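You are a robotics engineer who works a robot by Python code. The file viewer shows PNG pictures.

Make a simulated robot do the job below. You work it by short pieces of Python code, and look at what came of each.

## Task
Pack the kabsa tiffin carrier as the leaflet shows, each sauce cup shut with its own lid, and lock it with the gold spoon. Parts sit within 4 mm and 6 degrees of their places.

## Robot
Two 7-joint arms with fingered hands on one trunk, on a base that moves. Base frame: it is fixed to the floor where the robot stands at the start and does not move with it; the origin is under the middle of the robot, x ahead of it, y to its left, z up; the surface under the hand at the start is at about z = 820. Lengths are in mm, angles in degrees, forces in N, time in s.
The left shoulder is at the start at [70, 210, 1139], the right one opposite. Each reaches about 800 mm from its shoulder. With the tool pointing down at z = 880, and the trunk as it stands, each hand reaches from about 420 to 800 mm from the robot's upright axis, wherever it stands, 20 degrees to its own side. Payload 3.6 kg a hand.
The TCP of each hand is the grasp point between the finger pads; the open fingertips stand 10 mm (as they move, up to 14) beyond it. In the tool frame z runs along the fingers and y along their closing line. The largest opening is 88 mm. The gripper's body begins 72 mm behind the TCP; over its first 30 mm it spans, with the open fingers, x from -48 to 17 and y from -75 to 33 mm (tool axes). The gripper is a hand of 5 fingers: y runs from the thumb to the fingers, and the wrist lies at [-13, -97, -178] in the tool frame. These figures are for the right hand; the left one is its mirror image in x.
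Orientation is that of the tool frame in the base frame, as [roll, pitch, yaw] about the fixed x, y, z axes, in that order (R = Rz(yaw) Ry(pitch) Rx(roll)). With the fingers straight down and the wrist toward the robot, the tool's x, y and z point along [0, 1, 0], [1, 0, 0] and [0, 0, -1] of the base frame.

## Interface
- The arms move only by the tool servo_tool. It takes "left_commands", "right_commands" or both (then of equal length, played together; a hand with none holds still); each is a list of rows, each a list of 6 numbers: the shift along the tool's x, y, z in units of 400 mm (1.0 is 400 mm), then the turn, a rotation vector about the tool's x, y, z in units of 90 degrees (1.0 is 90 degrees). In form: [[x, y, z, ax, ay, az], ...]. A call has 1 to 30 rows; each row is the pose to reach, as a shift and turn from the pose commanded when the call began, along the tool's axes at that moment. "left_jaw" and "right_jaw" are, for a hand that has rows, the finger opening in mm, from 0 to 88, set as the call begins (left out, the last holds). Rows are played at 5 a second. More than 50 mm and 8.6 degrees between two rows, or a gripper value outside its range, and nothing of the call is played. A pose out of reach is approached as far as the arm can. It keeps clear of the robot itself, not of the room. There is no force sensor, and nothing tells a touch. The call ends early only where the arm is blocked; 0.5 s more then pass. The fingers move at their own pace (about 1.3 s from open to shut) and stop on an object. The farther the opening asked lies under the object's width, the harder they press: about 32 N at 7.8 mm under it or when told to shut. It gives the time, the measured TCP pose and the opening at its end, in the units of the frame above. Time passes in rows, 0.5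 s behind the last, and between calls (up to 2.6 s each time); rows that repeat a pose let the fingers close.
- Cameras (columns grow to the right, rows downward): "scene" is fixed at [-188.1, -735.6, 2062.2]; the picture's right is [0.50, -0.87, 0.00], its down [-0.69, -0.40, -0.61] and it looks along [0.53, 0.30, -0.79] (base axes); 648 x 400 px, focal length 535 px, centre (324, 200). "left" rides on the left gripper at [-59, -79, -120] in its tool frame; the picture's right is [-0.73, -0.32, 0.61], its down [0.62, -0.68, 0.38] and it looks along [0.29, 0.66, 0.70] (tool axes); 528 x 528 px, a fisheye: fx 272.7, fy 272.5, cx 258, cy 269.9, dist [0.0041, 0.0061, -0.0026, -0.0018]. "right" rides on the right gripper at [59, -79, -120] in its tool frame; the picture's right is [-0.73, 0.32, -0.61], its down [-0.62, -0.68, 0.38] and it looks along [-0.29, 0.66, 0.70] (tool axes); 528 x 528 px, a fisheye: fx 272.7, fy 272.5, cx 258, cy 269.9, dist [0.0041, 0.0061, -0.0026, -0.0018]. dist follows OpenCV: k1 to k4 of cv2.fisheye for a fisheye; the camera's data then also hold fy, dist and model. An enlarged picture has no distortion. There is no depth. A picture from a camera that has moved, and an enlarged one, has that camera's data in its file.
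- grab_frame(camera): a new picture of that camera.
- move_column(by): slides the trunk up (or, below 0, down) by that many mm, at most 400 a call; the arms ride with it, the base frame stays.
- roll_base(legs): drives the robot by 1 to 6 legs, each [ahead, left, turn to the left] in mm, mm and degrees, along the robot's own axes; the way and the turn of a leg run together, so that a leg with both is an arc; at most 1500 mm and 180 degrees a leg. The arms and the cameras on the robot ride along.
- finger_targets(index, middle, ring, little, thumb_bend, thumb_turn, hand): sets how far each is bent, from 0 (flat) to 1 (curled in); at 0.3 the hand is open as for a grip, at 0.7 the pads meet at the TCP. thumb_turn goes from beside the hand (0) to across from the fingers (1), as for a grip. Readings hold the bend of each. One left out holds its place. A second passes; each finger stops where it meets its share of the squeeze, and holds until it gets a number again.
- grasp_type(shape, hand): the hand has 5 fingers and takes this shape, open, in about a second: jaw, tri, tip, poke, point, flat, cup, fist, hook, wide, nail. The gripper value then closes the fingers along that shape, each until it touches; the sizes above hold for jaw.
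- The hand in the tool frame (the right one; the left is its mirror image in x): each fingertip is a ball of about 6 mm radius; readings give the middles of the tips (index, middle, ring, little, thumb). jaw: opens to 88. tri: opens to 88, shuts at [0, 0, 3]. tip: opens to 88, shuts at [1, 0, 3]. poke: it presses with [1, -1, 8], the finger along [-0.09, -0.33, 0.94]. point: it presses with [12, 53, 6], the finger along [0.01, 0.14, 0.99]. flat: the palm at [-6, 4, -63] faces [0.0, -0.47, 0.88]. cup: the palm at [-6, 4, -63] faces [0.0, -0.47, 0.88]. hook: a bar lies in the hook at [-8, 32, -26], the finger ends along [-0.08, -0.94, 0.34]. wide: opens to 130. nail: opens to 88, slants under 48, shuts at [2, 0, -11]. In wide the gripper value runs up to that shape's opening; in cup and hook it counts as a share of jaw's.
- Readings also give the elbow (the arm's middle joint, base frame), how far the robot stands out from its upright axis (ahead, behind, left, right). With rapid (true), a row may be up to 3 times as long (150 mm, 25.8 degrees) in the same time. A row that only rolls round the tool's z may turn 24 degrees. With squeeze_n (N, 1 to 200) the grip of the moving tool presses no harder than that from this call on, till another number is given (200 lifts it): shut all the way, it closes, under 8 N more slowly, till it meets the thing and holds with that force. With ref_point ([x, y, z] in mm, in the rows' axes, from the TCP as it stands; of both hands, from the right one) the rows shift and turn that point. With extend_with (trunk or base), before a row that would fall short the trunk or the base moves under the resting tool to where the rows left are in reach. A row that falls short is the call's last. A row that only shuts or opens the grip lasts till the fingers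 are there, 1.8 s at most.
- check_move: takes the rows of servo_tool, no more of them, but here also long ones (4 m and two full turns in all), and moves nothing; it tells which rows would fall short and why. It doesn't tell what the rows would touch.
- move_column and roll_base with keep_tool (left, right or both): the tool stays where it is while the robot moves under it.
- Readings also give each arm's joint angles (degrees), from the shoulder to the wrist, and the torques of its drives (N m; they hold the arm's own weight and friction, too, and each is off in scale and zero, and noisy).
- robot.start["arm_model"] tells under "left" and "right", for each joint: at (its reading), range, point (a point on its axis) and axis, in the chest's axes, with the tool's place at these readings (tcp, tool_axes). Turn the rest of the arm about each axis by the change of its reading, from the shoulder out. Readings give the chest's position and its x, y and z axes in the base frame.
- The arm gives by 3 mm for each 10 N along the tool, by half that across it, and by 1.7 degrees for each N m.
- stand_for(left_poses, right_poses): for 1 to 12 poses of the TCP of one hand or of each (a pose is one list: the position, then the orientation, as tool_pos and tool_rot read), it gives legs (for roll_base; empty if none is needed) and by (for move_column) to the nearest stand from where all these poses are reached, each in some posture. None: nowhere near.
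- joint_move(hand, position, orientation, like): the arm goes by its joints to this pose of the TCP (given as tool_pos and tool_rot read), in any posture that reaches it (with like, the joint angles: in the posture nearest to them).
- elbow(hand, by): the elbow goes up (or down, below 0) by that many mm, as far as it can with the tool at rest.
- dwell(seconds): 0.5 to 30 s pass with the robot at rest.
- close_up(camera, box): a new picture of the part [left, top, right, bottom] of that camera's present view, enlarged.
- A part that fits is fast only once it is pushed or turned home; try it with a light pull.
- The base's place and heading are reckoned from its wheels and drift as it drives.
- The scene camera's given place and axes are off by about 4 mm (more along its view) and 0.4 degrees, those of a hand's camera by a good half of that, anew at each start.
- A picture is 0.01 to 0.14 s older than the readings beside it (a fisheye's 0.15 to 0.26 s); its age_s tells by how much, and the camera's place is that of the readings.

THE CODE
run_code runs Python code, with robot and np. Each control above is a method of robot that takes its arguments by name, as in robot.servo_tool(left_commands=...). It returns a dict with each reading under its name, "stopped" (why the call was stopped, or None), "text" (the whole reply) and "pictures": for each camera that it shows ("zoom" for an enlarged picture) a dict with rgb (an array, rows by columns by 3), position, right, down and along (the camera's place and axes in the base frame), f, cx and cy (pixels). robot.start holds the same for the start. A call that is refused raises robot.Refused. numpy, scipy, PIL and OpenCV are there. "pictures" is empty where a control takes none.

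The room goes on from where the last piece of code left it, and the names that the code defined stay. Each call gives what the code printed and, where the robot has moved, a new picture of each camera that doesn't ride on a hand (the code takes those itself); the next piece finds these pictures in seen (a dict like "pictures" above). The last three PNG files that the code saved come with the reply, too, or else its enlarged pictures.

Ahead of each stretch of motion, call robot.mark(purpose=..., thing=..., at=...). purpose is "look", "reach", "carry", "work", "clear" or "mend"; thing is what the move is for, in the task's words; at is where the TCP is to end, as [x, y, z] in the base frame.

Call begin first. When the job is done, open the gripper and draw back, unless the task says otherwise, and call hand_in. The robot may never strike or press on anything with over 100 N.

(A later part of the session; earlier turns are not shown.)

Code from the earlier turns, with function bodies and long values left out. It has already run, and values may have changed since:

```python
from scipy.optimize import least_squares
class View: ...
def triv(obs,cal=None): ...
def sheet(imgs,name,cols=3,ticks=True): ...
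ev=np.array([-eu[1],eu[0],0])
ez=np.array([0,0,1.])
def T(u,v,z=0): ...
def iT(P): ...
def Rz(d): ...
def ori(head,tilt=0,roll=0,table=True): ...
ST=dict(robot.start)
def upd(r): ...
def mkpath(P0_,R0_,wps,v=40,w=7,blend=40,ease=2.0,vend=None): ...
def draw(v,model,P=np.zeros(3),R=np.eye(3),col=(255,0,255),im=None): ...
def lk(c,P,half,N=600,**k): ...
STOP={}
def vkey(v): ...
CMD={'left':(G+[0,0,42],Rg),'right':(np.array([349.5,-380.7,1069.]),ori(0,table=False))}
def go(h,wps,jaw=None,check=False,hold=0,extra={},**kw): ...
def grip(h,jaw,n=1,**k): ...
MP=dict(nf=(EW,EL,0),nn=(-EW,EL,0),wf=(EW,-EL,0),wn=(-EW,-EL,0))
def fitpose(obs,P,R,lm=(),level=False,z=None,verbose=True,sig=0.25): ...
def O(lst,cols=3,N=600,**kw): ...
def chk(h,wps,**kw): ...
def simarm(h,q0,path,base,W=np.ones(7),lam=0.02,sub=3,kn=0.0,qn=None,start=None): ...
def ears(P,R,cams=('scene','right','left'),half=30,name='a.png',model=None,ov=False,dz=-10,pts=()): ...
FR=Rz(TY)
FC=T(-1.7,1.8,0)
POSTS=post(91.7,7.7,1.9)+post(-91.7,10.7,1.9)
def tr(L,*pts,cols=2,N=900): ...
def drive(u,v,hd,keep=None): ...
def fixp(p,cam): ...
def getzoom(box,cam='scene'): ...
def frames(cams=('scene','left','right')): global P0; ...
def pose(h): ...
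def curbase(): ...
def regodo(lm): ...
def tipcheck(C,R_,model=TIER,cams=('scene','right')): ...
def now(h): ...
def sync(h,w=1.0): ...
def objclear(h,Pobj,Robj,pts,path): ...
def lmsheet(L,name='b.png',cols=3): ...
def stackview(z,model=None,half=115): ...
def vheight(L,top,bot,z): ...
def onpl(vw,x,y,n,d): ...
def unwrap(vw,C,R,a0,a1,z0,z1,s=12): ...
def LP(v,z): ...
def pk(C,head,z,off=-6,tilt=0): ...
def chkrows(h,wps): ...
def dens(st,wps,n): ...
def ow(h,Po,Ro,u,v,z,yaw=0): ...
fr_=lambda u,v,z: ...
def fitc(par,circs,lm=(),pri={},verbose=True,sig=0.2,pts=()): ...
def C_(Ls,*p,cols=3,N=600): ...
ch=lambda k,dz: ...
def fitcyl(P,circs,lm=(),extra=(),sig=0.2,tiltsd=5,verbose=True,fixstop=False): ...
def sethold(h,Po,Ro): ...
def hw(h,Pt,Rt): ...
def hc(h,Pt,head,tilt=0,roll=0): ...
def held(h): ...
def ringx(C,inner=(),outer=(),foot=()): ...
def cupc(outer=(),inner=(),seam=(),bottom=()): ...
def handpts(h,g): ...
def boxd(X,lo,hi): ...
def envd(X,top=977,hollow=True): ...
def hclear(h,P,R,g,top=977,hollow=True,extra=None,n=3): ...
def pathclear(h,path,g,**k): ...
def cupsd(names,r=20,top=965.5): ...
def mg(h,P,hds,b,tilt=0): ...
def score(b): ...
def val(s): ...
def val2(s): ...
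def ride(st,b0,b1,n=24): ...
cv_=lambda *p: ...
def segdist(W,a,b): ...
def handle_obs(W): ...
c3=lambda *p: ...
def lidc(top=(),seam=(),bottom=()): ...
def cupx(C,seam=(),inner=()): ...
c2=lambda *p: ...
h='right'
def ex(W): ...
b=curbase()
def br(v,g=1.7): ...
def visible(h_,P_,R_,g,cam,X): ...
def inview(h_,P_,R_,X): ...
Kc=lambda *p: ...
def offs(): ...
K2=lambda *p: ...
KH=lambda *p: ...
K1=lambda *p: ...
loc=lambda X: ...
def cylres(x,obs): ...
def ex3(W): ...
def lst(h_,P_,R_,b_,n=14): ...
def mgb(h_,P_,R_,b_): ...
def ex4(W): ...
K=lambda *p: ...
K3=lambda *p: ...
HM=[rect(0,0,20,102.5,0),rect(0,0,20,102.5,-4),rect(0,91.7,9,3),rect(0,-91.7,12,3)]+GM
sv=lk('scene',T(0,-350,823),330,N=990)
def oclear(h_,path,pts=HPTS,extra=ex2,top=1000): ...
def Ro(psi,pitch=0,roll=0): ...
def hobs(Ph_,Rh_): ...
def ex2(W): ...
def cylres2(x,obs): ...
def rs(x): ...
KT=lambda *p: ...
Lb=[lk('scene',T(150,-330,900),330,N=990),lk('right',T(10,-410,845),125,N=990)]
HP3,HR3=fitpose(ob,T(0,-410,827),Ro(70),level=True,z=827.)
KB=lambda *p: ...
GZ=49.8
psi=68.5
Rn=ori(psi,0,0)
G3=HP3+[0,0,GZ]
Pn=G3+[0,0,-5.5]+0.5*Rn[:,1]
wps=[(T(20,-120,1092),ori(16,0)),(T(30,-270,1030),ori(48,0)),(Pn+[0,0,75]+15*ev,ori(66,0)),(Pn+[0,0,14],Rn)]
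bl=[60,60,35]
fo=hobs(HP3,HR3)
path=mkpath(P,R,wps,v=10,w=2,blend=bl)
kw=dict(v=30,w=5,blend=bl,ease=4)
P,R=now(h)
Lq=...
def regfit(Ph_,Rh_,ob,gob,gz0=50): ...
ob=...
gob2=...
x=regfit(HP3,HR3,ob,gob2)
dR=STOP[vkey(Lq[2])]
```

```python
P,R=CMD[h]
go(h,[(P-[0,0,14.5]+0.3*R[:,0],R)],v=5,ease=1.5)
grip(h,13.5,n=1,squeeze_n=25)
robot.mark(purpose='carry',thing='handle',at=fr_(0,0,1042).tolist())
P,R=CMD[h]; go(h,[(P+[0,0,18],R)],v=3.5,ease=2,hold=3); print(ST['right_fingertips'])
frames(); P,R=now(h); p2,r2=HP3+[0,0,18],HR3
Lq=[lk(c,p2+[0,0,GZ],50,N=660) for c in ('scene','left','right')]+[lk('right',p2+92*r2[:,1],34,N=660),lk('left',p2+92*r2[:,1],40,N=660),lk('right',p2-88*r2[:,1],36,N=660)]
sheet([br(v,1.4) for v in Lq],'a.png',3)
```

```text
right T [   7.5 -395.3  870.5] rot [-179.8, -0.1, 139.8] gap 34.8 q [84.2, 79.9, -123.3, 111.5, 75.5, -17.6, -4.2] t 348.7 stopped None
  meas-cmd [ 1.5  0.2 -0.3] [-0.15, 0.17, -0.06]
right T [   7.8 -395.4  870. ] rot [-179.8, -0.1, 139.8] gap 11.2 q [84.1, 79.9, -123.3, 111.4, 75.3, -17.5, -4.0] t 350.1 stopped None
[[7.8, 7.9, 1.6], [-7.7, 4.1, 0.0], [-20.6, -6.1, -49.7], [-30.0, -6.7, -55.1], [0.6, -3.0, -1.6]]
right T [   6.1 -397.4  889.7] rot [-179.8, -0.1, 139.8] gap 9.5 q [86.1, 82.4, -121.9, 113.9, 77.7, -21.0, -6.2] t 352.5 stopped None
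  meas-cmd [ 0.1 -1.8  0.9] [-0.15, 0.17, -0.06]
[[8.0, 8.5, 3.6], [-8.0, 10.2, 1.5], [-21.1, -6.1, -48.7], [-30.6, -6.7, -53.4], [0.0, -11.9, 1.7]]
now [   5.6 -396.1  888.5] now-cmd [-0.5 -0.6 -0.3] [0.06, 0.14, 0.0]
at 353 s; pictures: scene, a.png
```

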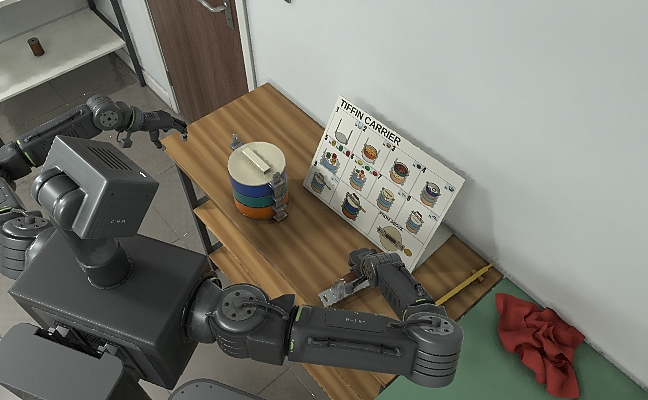

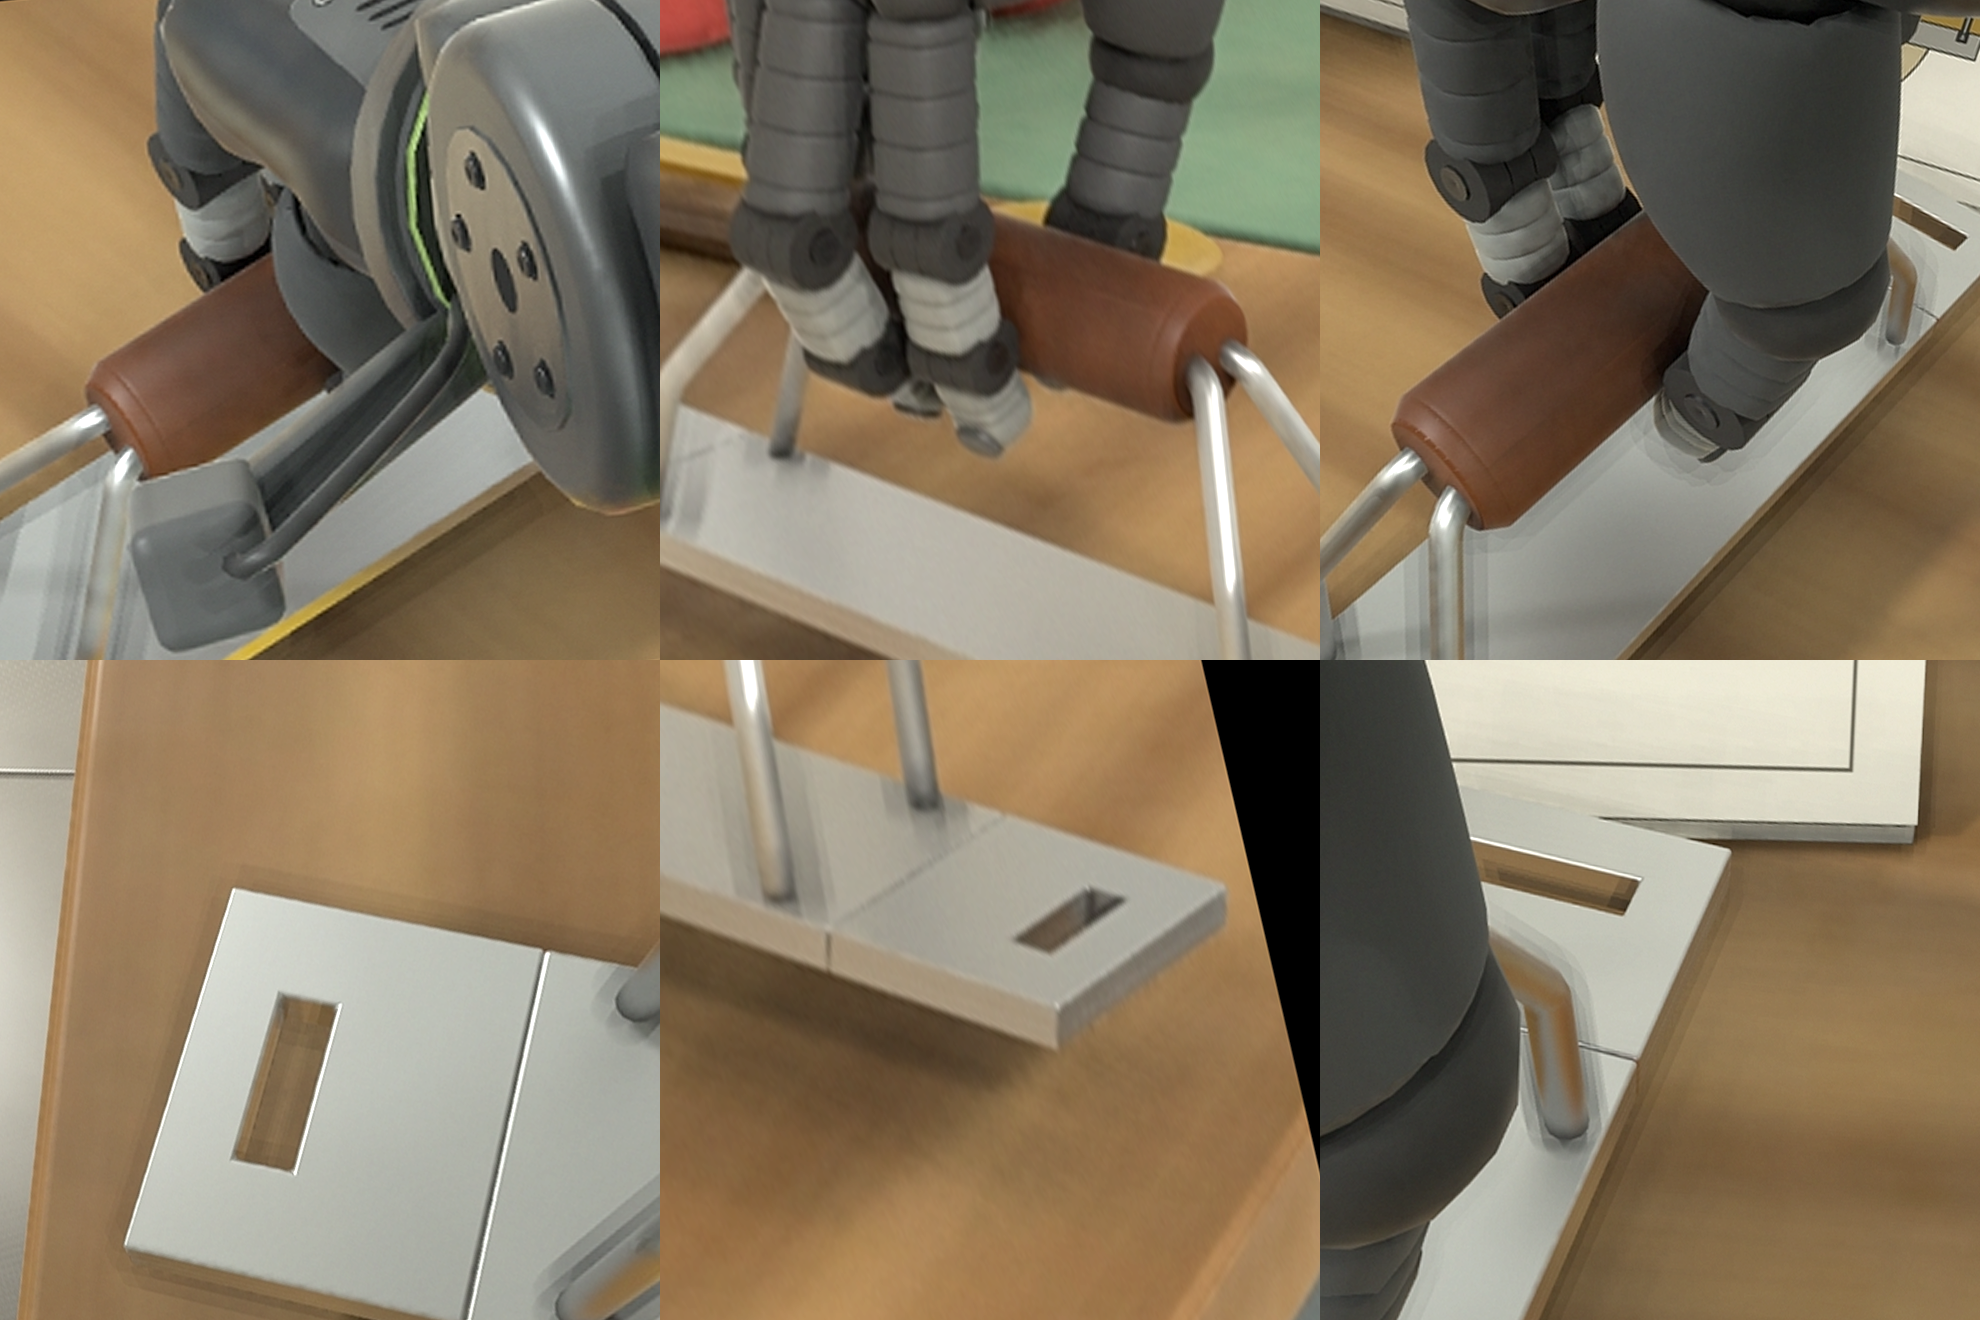

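```python
ob=O(Lq,N=660,hnf=[(233,888),(1057,1005)],hnn=[(125,1245),(1226,886)],hwn=[(1730,850)],s_nfo=[(278,992)],s_nfi=[(342,1003),(1014,939)],s_nni=[(296,1173),(1090,887)],s_nno=[(231,1158),(1127,900)],s_wno=[(1643,879)],s_wni=[(1624,914)])
ob+=[(np.array([0,39.6,50.2]),o) for o in K((1210,352))]
hp,hr=fitpose(ob,p2,r2); dR=STOP[vkey(Lq[2])]
print('axis in tool',np.round((hp+hr@[0,0,50.2]-P-dR[:3])@R,1),np.round(hr[:,1]@R,3).tolist(),np.round(hr[:,2]@R,3).tolist())
out=[]
for k in range(3):
    upd(robot.dwell(seconds=0.7)); print(ST['right_fingertips'],ST['right_finger_gap'])
    frames(('left','right')); out.append([lk('right',p2+92*r2[:,1],34,N=660),lk('left',p2+[0,0,GZ],50,N=660)])
sheet([br(o[0],1.4) for o in out]+[br(o[1],1.4) for o in out],'a.png',3)
```

```text
pose [   5.1 -393.1  852.7] roll,pitch,yaw [-1.31, -1.59, 77.64] sd [0.72, 0.8, 0.74, 0.35, 0.23, 0.13] 
 res [0.1, -0.5, -0.1, 0.2, -0.2, 0.3, 0.2, -0.6, 0.2, -0.1, 0.3, 0.1, -0.3, 0.2, -0.8, 0.0, -0.1, -0.1, -0.5, -0.4, 0.3, 0.0, 0.1, -0.3, -0.2, -0.0, -0.1, 0.1, 1.0, 1.1] [('left', [0.83, -0.87, 0.98, 0.01, -0.05, -0.03]), ('right', [-0.27, -1.53, -0.41, 0.09, -0.03, 0.02])]
axis in tool [  3.3   2.4 -14.8] [0.987, -0.158, 0.025] [0.021, -0.031, -0.999]
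[[8.0, 8.5, 3.6], [-8.0, 10.2, 1.5], [-21.1, -6.1, -48.7], [-30.6, -6.7, -53.4], [0.0, -11.9, 1.7]] 9.5
[[8.0, 8.5, 3.6], [-8.0, 10.2, 1.5], [-21.1, -6.1, -48.7], [-30.6, -6.7, -53.4], [0.0, -11.9, 1.7]] 9.5
[[8.0, 8.5, 3.6], [-8.0, 10.2, 1.5], [-21.1, -6.1, -48.7], [-30.6, -6.7, -53.4], [0.0, -11.9, 1.7]] 9.5
at 355 s; pictures: scene, a.png
```

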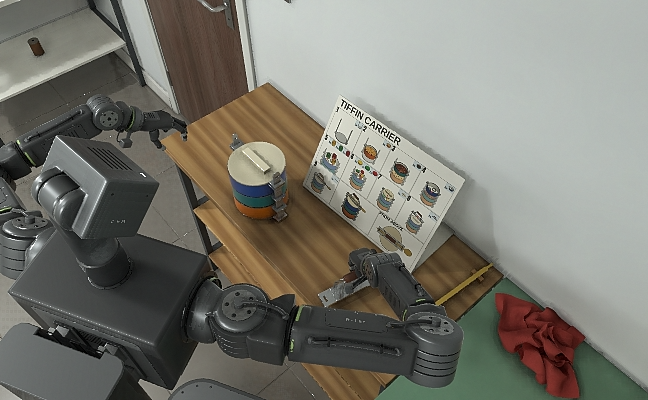

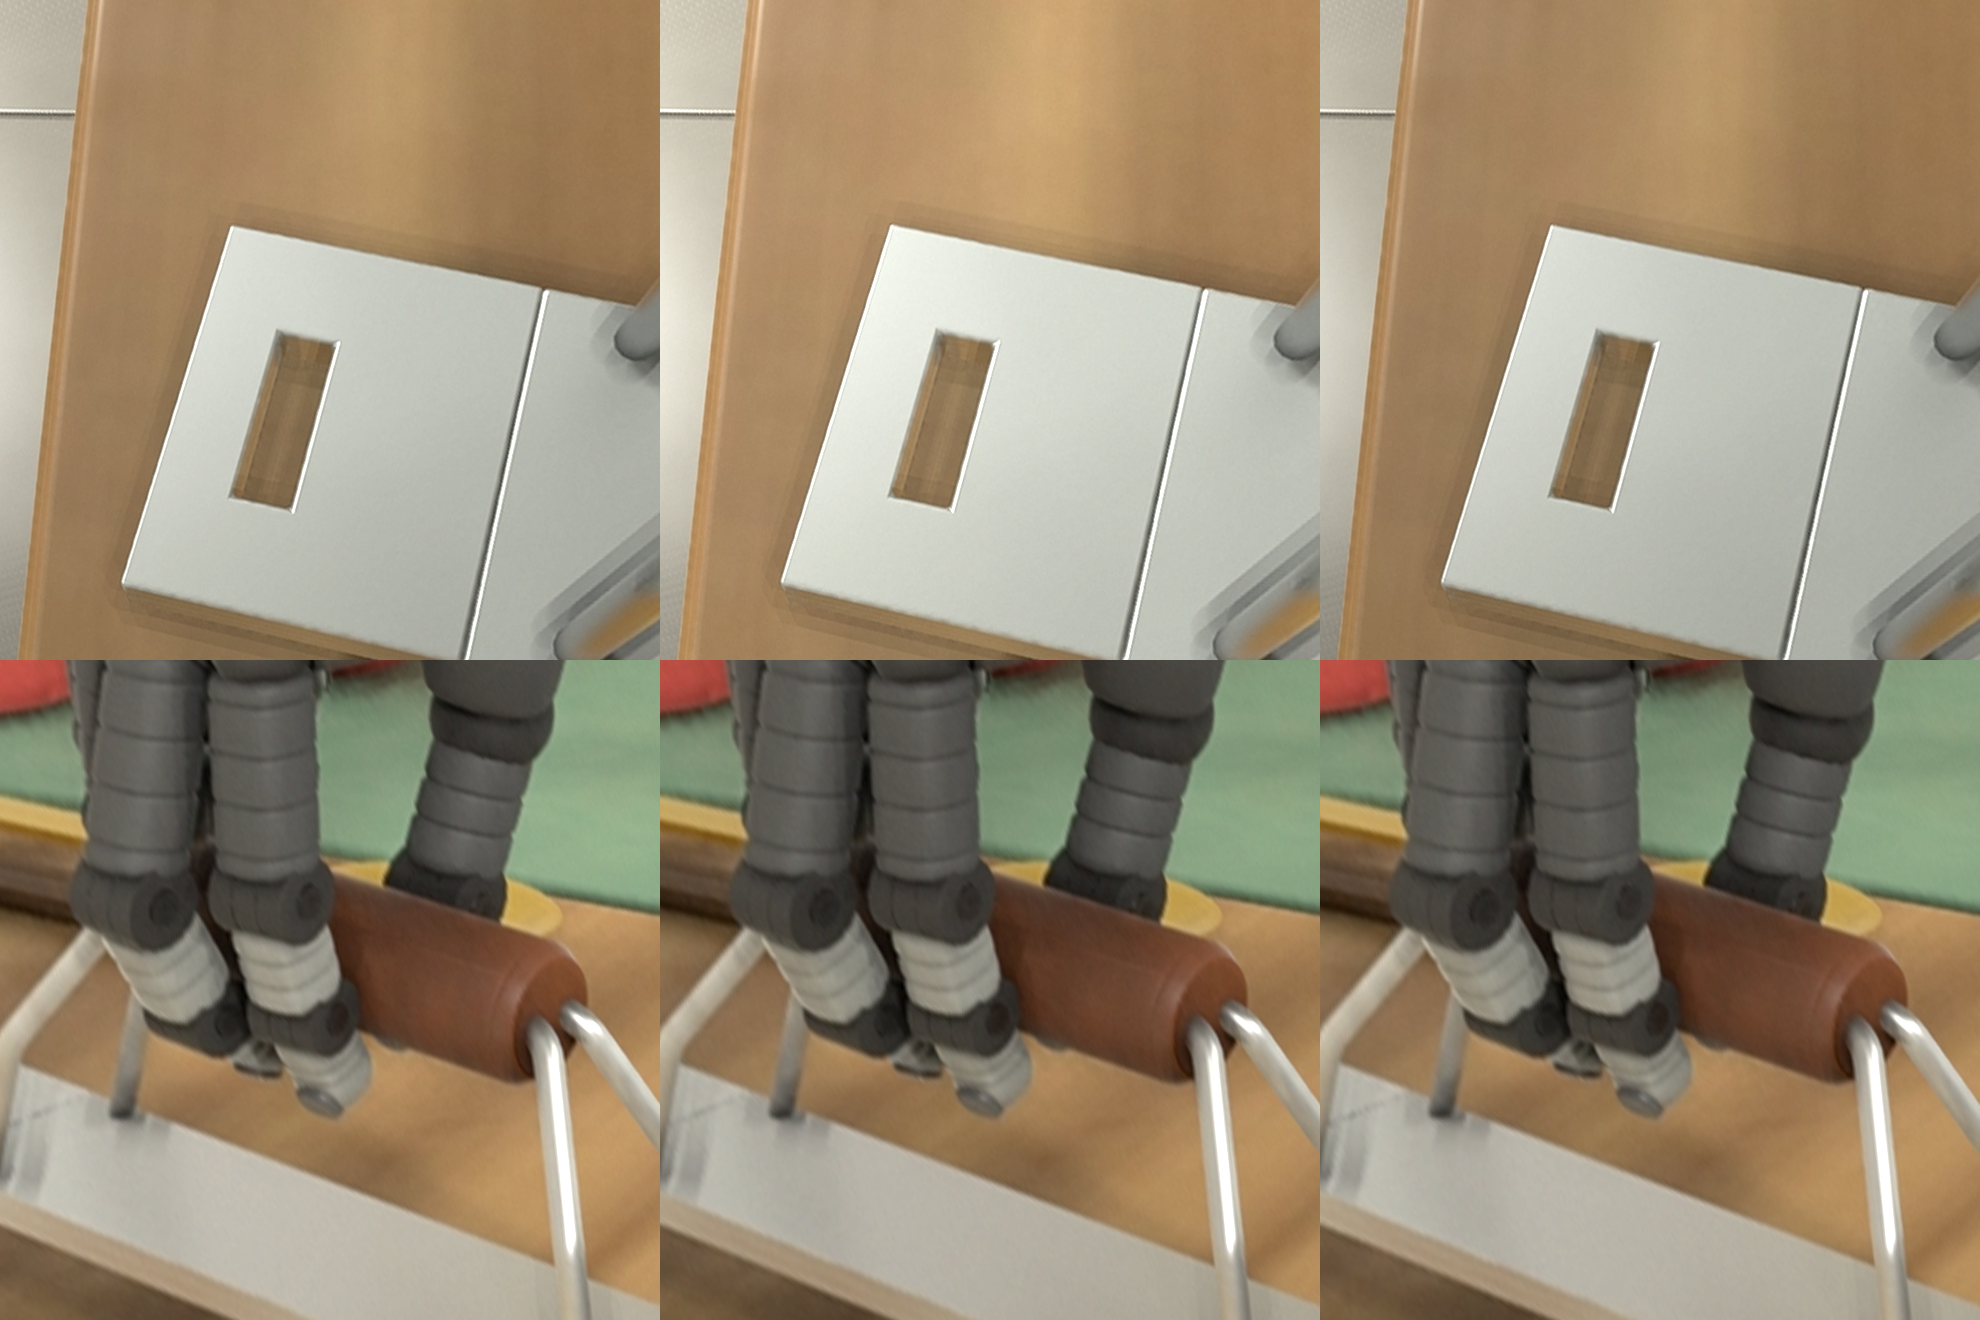

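```python
sync(h,0.5); P,R=CMD[h]; sethold(h,hp,hr)
Pt,Rt=hw(h,fr_(0,0,1047),FR)
car=[hw(h,T(8,-385,900),Ro(75,-1,-1)),hw(h,T(38,-265,1003),Ro(52)),hw(h,T(38,-195,1063),Ro(34)),hw(h,T(5,-50,1064),Ro(6)),(Pt+[0,0,9],Rt),(Pt,Rt)]; bl=[30,50,40,50,8]
path=mkpath(P,R,car,v=8,w=2,blend=bl); print(oclear(h,path,top=995)); print(pathclear(h,path,12,extra=ex2))
kw=dict(v=23,w=3.6,blend=bl,ease=4); path=mkpath(P,R,car,**kw); o=simarm(h,np.array(ST['right_joint angles']),path,b,start=(P,R)); print(len(path))
for (p_,r_),x in list(zip(path,o))[::4]: print('  ',iT(p_).round(),x[0].round(),round(x[1],1))
print(mgb(h,Pt,Rt,b),mgb(h,*hw(h,fr_(0,0,998),FR),b),chk(h,car+[hw(h,fr_(0,0,998),FR)],v=25,w=4,blend=bl+[1]))
```

```text
now [   5.6 -396.1  888.3] now-cmd [-0.5 -0.6 -0.5] [0.06, 0.14, 0.01]
in tool [ 1.9  2.5 36.2] axis [ 0. -0. -1.]
[('leaf', (16.5, 0)), ('npost', (21.1, 66)), ('wpost', (21.1, 66)), ('table', (25.1, 0)), ('leafb', (28.0, 0))]
[('table', (59.1, 'mid', 0)), ('wpost', (69.3, 'thumb', 52)), ('leaf', (96.5, 'lit', 0)), ('npost', (98.4, 'idx', 66))]
29
   [   6. -396.  892.] [  86.   83. -122.  114.   77.  -22.   -6.] 0.0
   [  13. -373.  948.] [  92.   84. -117.  120.   72.  -33.    9.] 0.0
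   [  29. -306. 1007.] [  97.   72. -110.  121.   63.  -47.   39.] 0.0
   [  38. -245. 1059.] [ 102.   59. -106.  118.   63.  -61.   61.] 0.0
   [  34. -184. 1096.] [ 105.   44. -102.  112.   64.  -74.   79.] 0.0
   [  18. -112. 1100.] [ 108.   26. -107.   99.   69.  -81.   98.] 0.0
   [   1.  -33. 1097.] [ 112.    4. -116.   78.   82.  -81.  108.] 0.0
   [  -4.   -0. 1083.] [ 109.   -4. -118.   67.   86.  -81.  109.] 0.0
12 12 every row is in reach
at 355 s; pictures: scene
```

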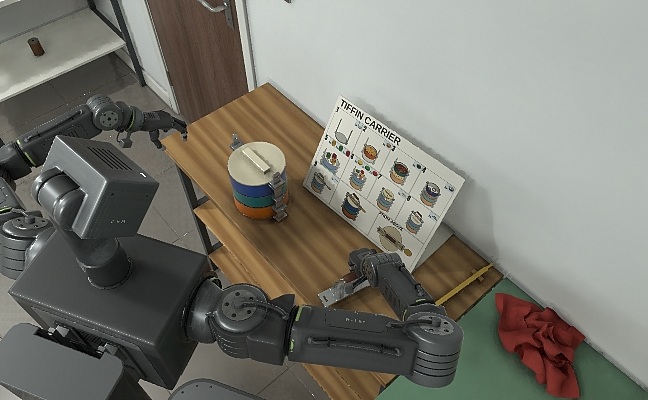

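```python
car=[hw(h,T(8,-385,900),Ro(75,-1,-1)),hw(h,T(38,-290,985),Ro(52)),hw(h,T(38,-225,1060),Ro(32))]
kw=dict(v=18,w=3,blend=[30,50],ease=5); print(len(mkpath(P,R,car,**kw)),chk(h,car,**kw))
go(h,car,hold=2,**kw); print(ST['right_fingertips'])
frames(); P,R=now(h); p2,r2=held(h)
Lq=[lk(c,p2+[0,0,15],115,N=660) for c in ('scene','left','right')]+[lk('right',p2+92*r2[:,1],36,N=660),lk('left',p2+92*r2[:,1],40,N=660),lk('right',p2-88*r2[:,1],40,N=660)]
sheet([draw(v,HM[:4],p2,r2,im=br(v,1.3)) if isinstance(v,View) else v for v in Lq],'a.png',3)
```

```text
23 every row is in reach
right T [  38.1 -227.2 1096.5] rot [-178.4, -1.1, 94.3] gap 9.5 q [109.1, 52.3, -107.5, 117.3, 64.8, -71.3, 77.6] t 360.1 stopped None
  meas-cmd [0.4 0.7 0.3] [0.08, -0.16, 0.08]
[[8.8, 10.3, 4.1], [-8.0, 11.1, 3.2], [-21.1, -6.1, -48.7], [-30.6, -6.7, -53.4], [0.0, -11.9, 1.7]]
now [  37.9 -226.3 1096. ] now-cmd [ 0.2  1.6 -0.2] [0.21, -0.14, -0.09]
at 360 s; pictures: scene, a.png
```

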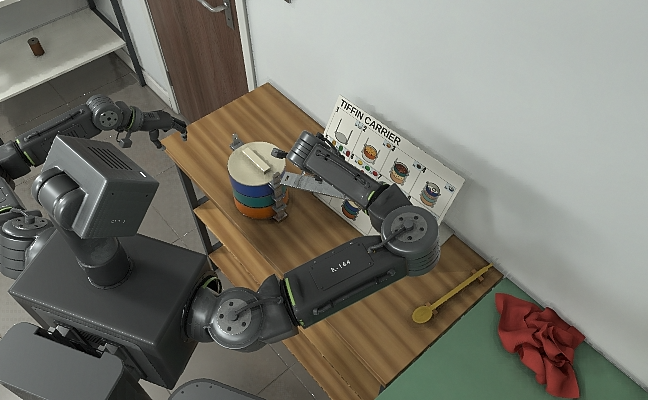

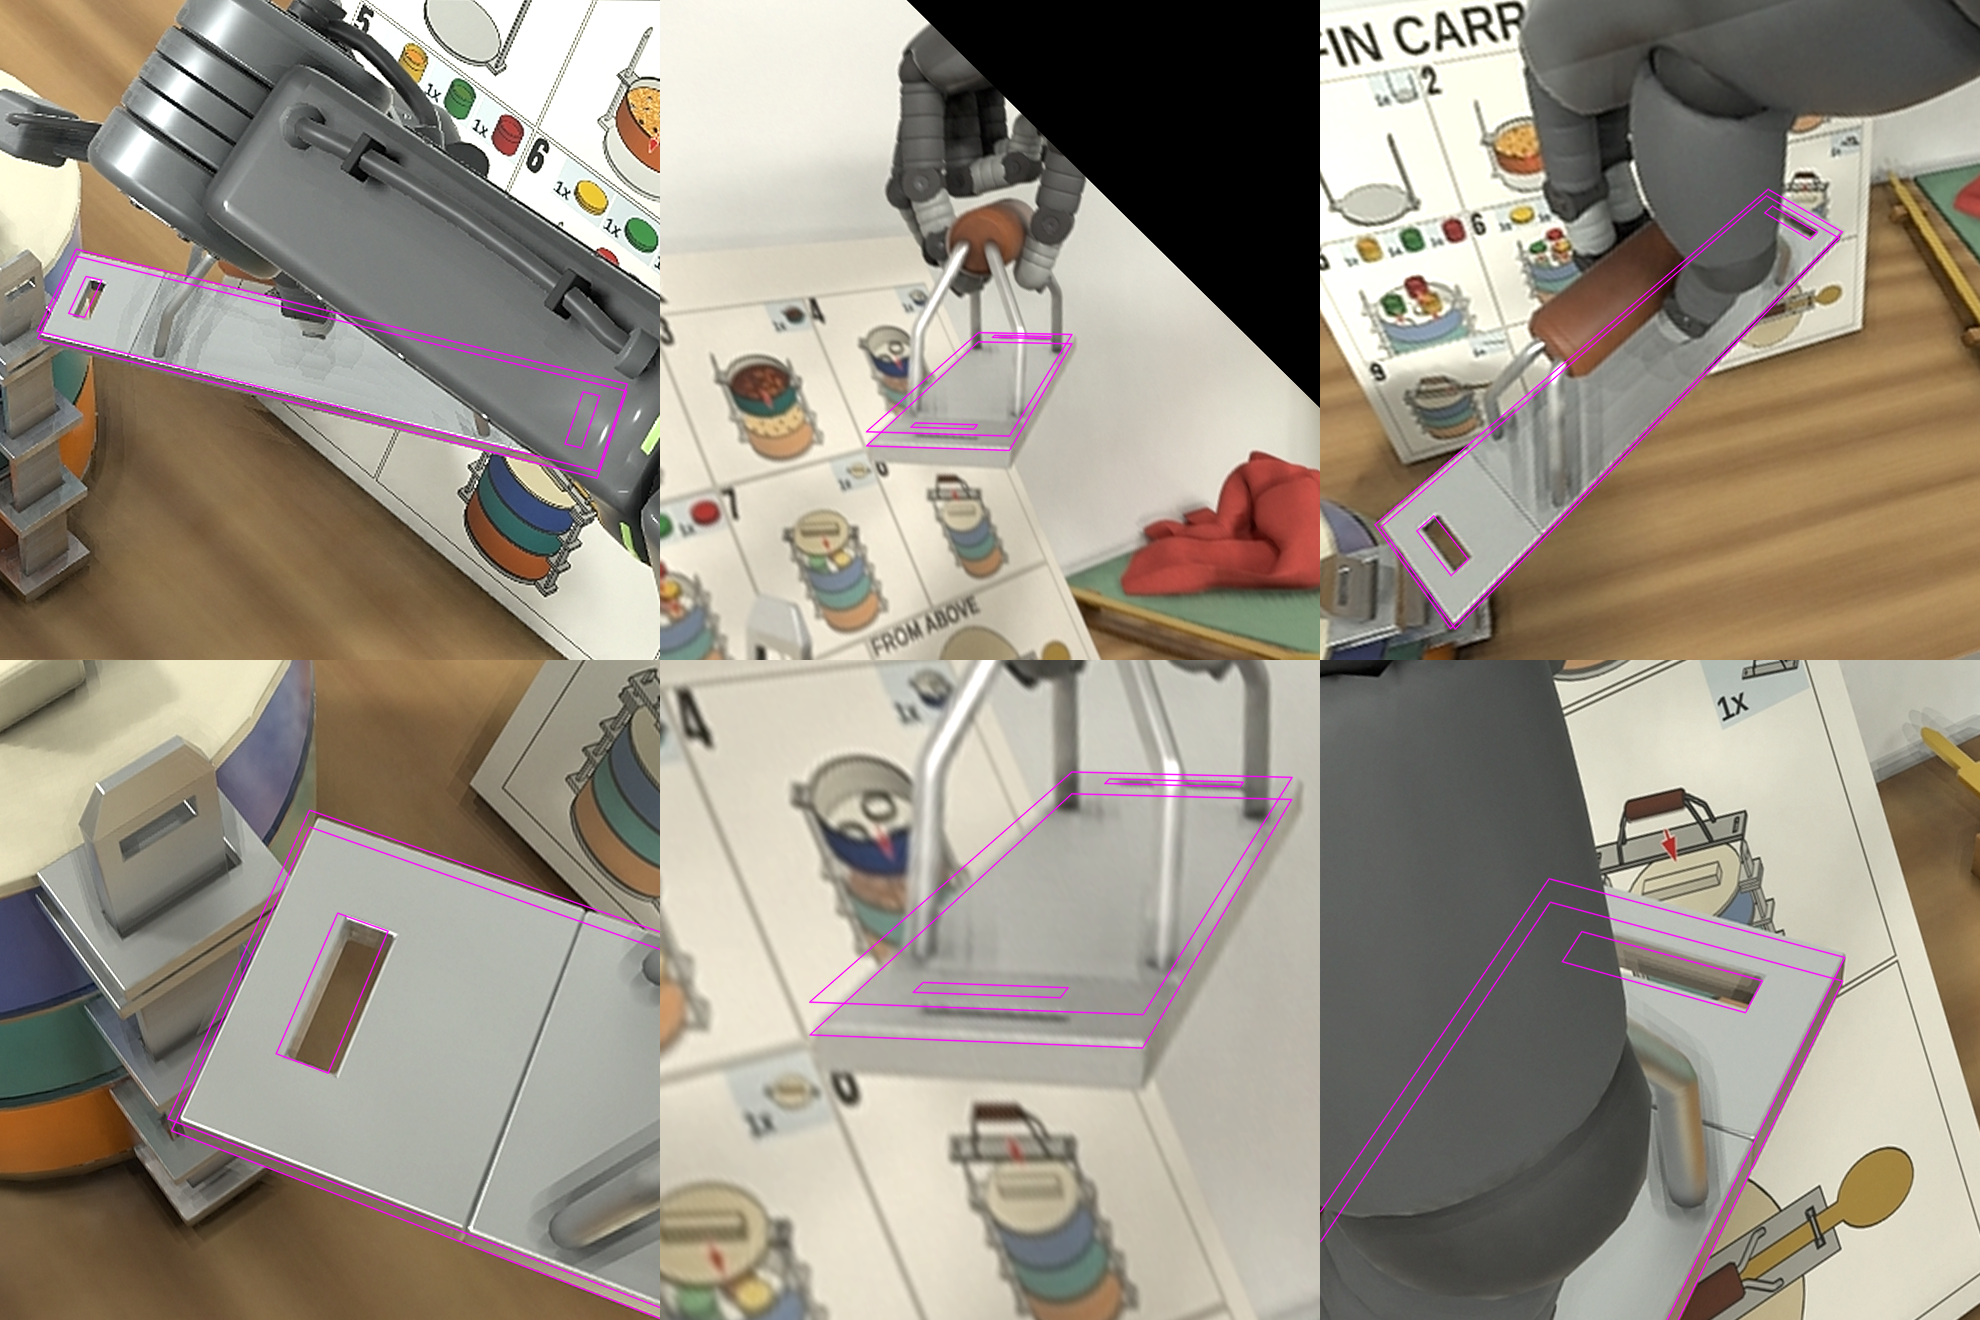

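```python
Pt,Rt=hw(h,fr_(0,0,1049),FR)
car=[hw(h,T(22,-130,1066),Ro(17)),hw(h,T(2,-25,1064),Ro(3)),(Pt+[0,0,6],Rt),(Pt,Rt)]
kw=dict(v=17,w=2.6,blend=[50,20,5],ease=5); print(len(mkpath(*CMD[h],car,**kw)),chk(h,car,**kw))
go(h,car,hold=3,**kw); print(ST['right_fingertips'])
frames(); P,R=now(h); p2,r2=held(h)
Lq=ears(p2,r2,cams=('scene','right','left'),half=36,dz=-14)
```

```text
20 every row is in reach
right T [  -5.1    0.3 1083.7] rot [-178.3, -0.8, 62.2] gap 9.5 q [110.2, -4.8, -118.9, 67.0, 86.4, -80.5, 109.0] t 365.3 stopped None
  meas-cmd [-1.6  0.8 -1.5] [-0.3, -0.03, -0.02]
[[8.8, 10.3, 4.1], [-7.9, 10.6, 3.0], [-21.1, -6.1, -48.7], [-30.6, -6.7, -53.4], [0.0, -11.9, 1.7]]
now [  -3.6    1.3 1084.4] now-cmd [-0.1  1.8 -0.8] [-0.39, -0.16, -0.04]
at 365 s; pictures: scene, a.png
```

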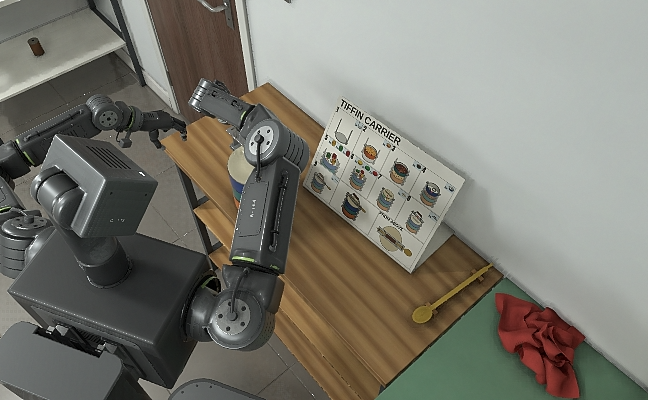

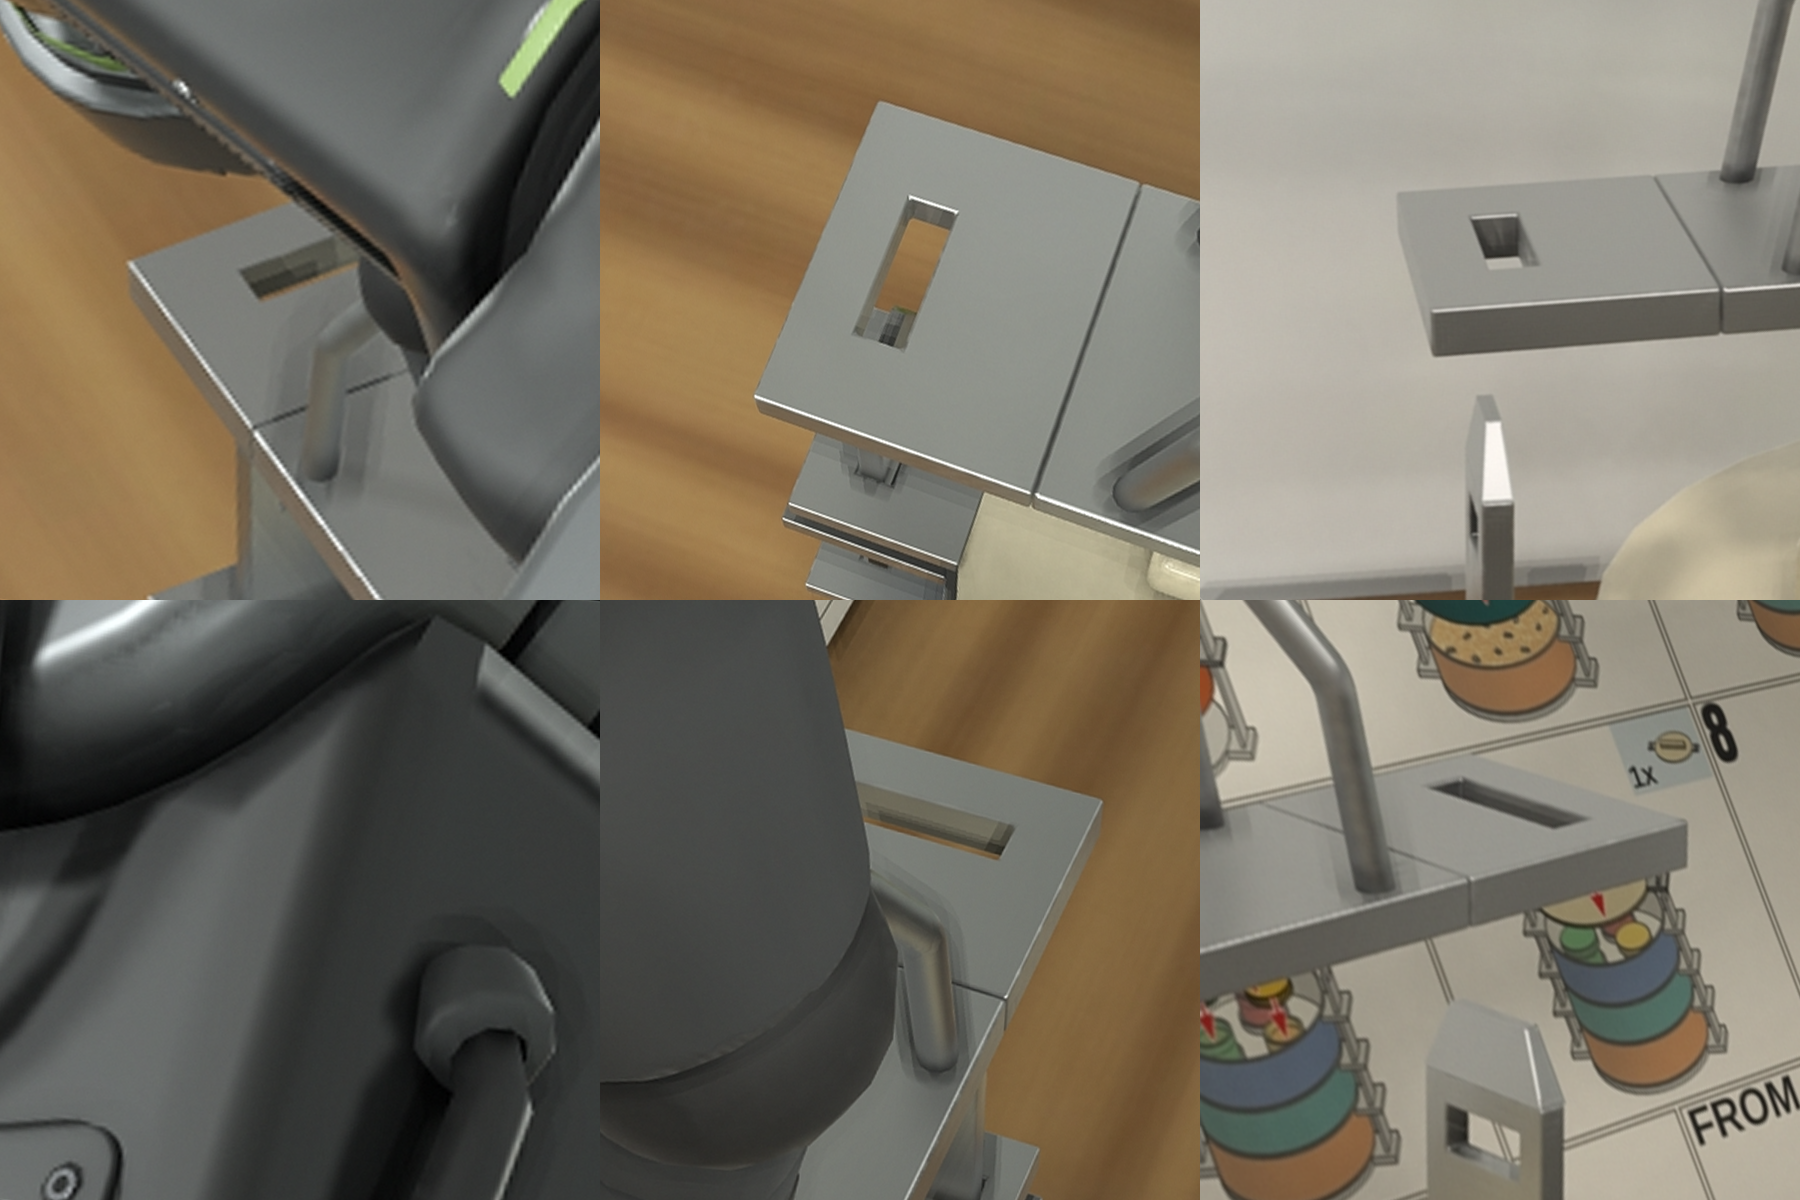

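```python
ob=O(Lq,hnf=[(879,101),(1397,193)],hnn=[(755,396),(1432,311),(130,263)],hwf=[(1474,756)],hwn=[(1103,801),(1687,821)],s_nfo=[(908,196),(1469,216)],s_nfi=[(959,211),(1520,214)],s_nno=[(852,334),(237,271)],s_nni=[(904,351),(1540,265),(257,300)],s_wfo=[(1462,779)],s_wfi=[(1428,788)],s_wno=[(1016,825),(1593,819)],s_wni=[(999,858),(1556,828)])
pc_,rc_=fitpose(ob,p2,r2,lm=O(Lq,nt_fo=[(1476,397),(892,305)],nt_fi=[(1493,396)],nt_no=[(1485,423)],nt_ni=[(1501,422)],nb_no=[(1483,504)],nb_ni=[(1513,502)],wt_no=[(1537,1025)],wt_ni=[(1526,1028)],wt_fo=[(1466,997)],wt_fi=[(1454,1000)],wb_ni=[(1543,1109)],wb_no=[(1563,1102)],wb_fi=[(1427,1066)]))
offs()
sheet([draw(v,POSTS,FC,FR,col=(0,255,255),im=draw(v,HM[:4],pc_,rc_)) for i,v in enumerate(Lq)],'a.png',3)
```

```text
pose [  -1.4   -0.2 1045.5] roll,pitch,yaw [-1.48, -0.56, -0.36] sd [0.12, 0.12, 0.11, 0.11, 0.27, 0.08] 
 res [0.1, -0.3, 0.1, 0.0, -0.2, 0.2, 0.1, -0.1, -0.5, -0.3, -0.4, -0.1, 0.1, -0.1, 0.5, -0.1, 0.2, 0.1, 0.1, 0.2, -0.1, 0.1, -0.2, 0.1, 0.2, -0.1, 0.0, -0.1, 0.0, -0.1, 0.1, 0.1, 0.3, 0.1, 0.2, -0.0, -0.4, -0.0, -0.0, 0.1, 0.2, 0.0, -0.1, 0.2, 0.0, 0.1, 0.1, -0.1, 0.0, 0.2, -0.0, -0.1, 0.1, -0.0, 0.1, -0.0, -0.1, -0.1, 0.1, -0.1, 0.1, 0.1, -0.1, 0.1, -0.2, 0.2, -0.2, 0.2, -0.2, 0.0, 0.2, 0.0, -0.0, -0.3] [('left', [0.65, -2.03, 0.82, 0.06, -0.05, -0.01]), ('right', [0.61, 0.54, 1.84, -0.01, 0.02, 0.02])]
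off [   0.3   -2.  1045.5] n [   0.9   -2.  1043.2] w [  -0.3   -1.9 1047.9] in tool [-1.6  3.5 38.7]
at 365 s; pictures: a.png
```

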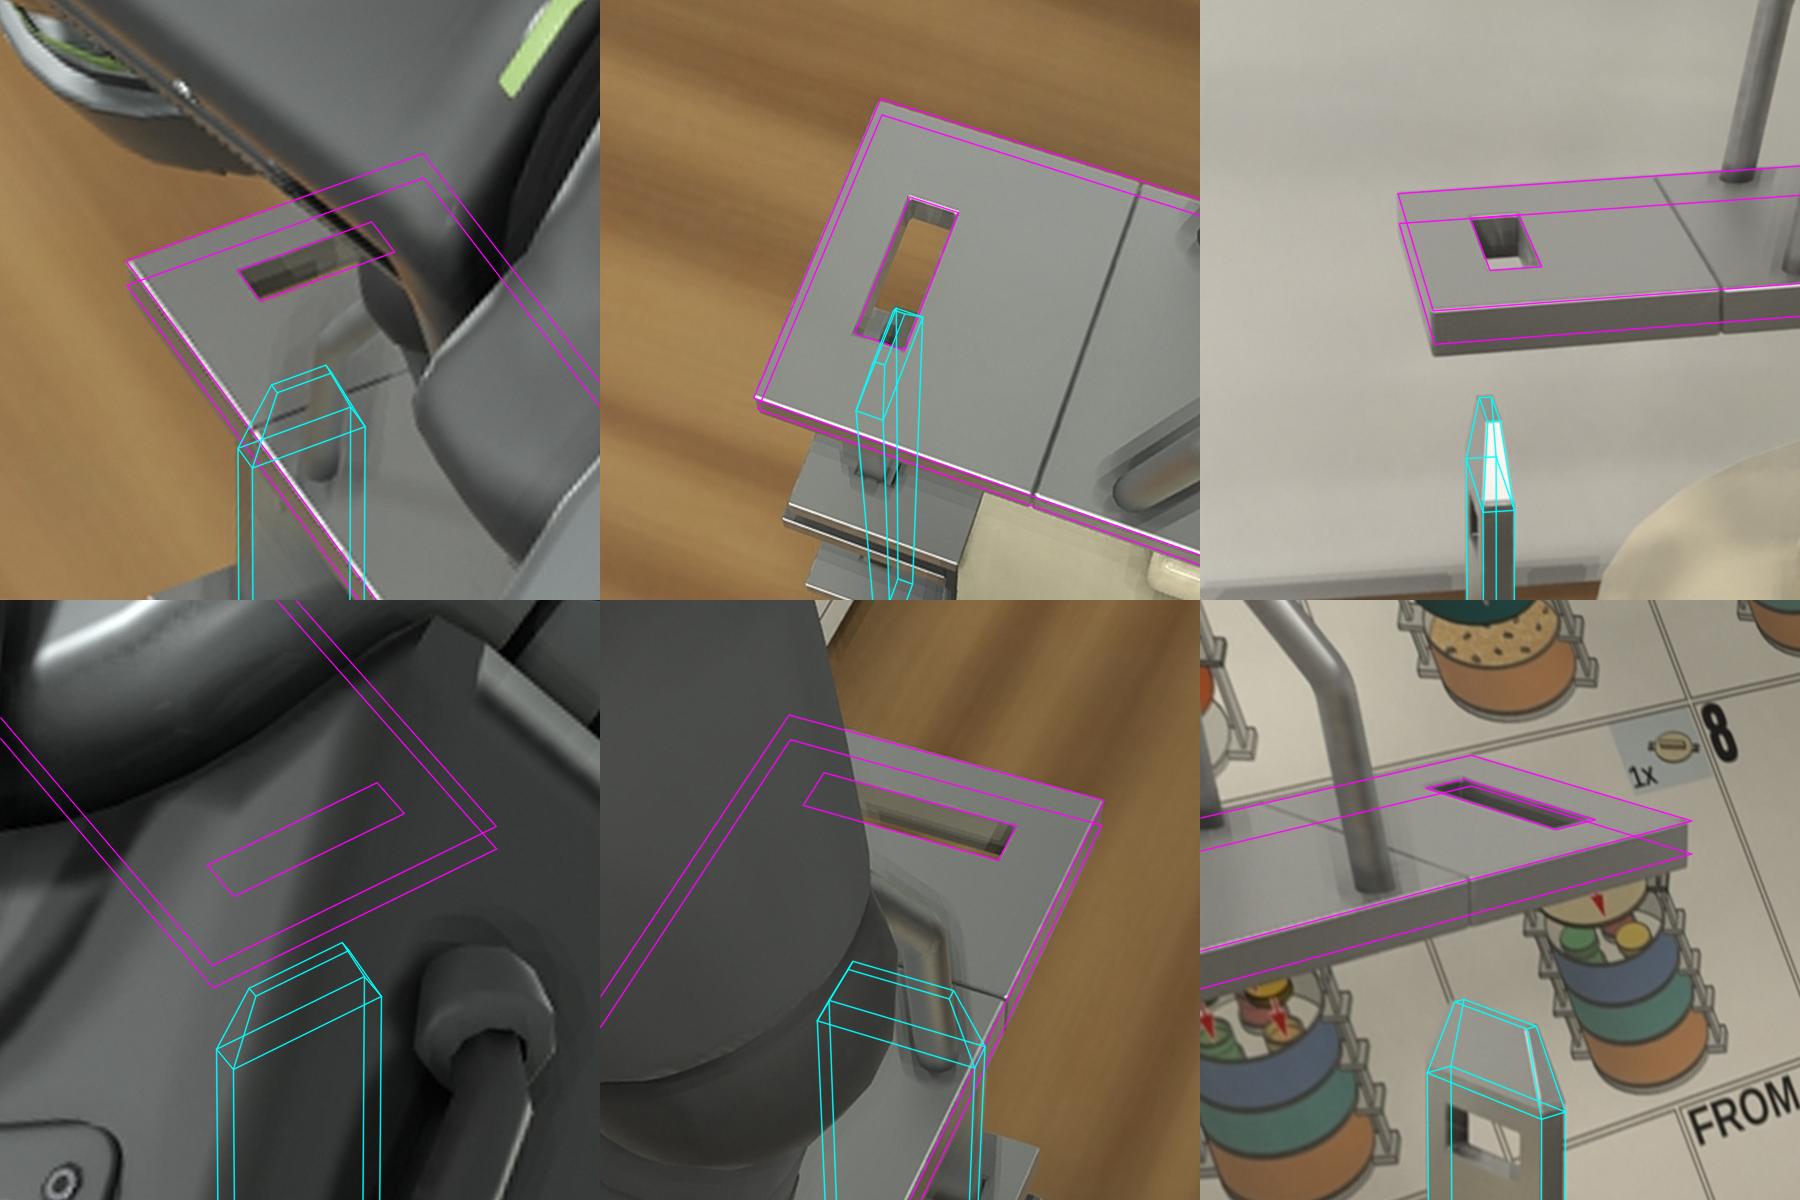

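```python
sethold(h,pc_,rc_); Pt,Rt=hw(h,fr_(0,0,1031.5),FR)
go(h,[(Pt,Rt)],v=3,w=0.8,ease=2,hold=2)
frames(); P,R=now(h); p2,r2=held(h)
Lq=ears(p2,r2,cams=('scene','right','left'),half=30,dz=-8); print(ST['right_fingertips'])
```

```text
in tool [-0.1  3.3 39.6] axis [ 0. -0. -1.]
right T [  -3.     1.6 1069.9] rot [-177.7, -2.2, 62.5] gap 9.5 q [106.7, -2.7, -115.6, 68.4, 81.3, -80.7, 110.5] t 367.3 stopped None
  meas-cmd [ 0.4  1.1 -1.3] [-0.31, -0.22, -0.07]
now [  -3.7    0.8 1069.3] now-cmd [-0.2  0.4 -1.9] [-0.26, -0.28, -0.1]
[[8.8, 10.3, 4.1], [-7.9, 10.6, 3.0], [-21.1, -6.1, -48.7], [-30.6, -6.7, -53.4], [0.0, -11.9, 1.7]]
at 367 s; pictures: scene, a.png
```

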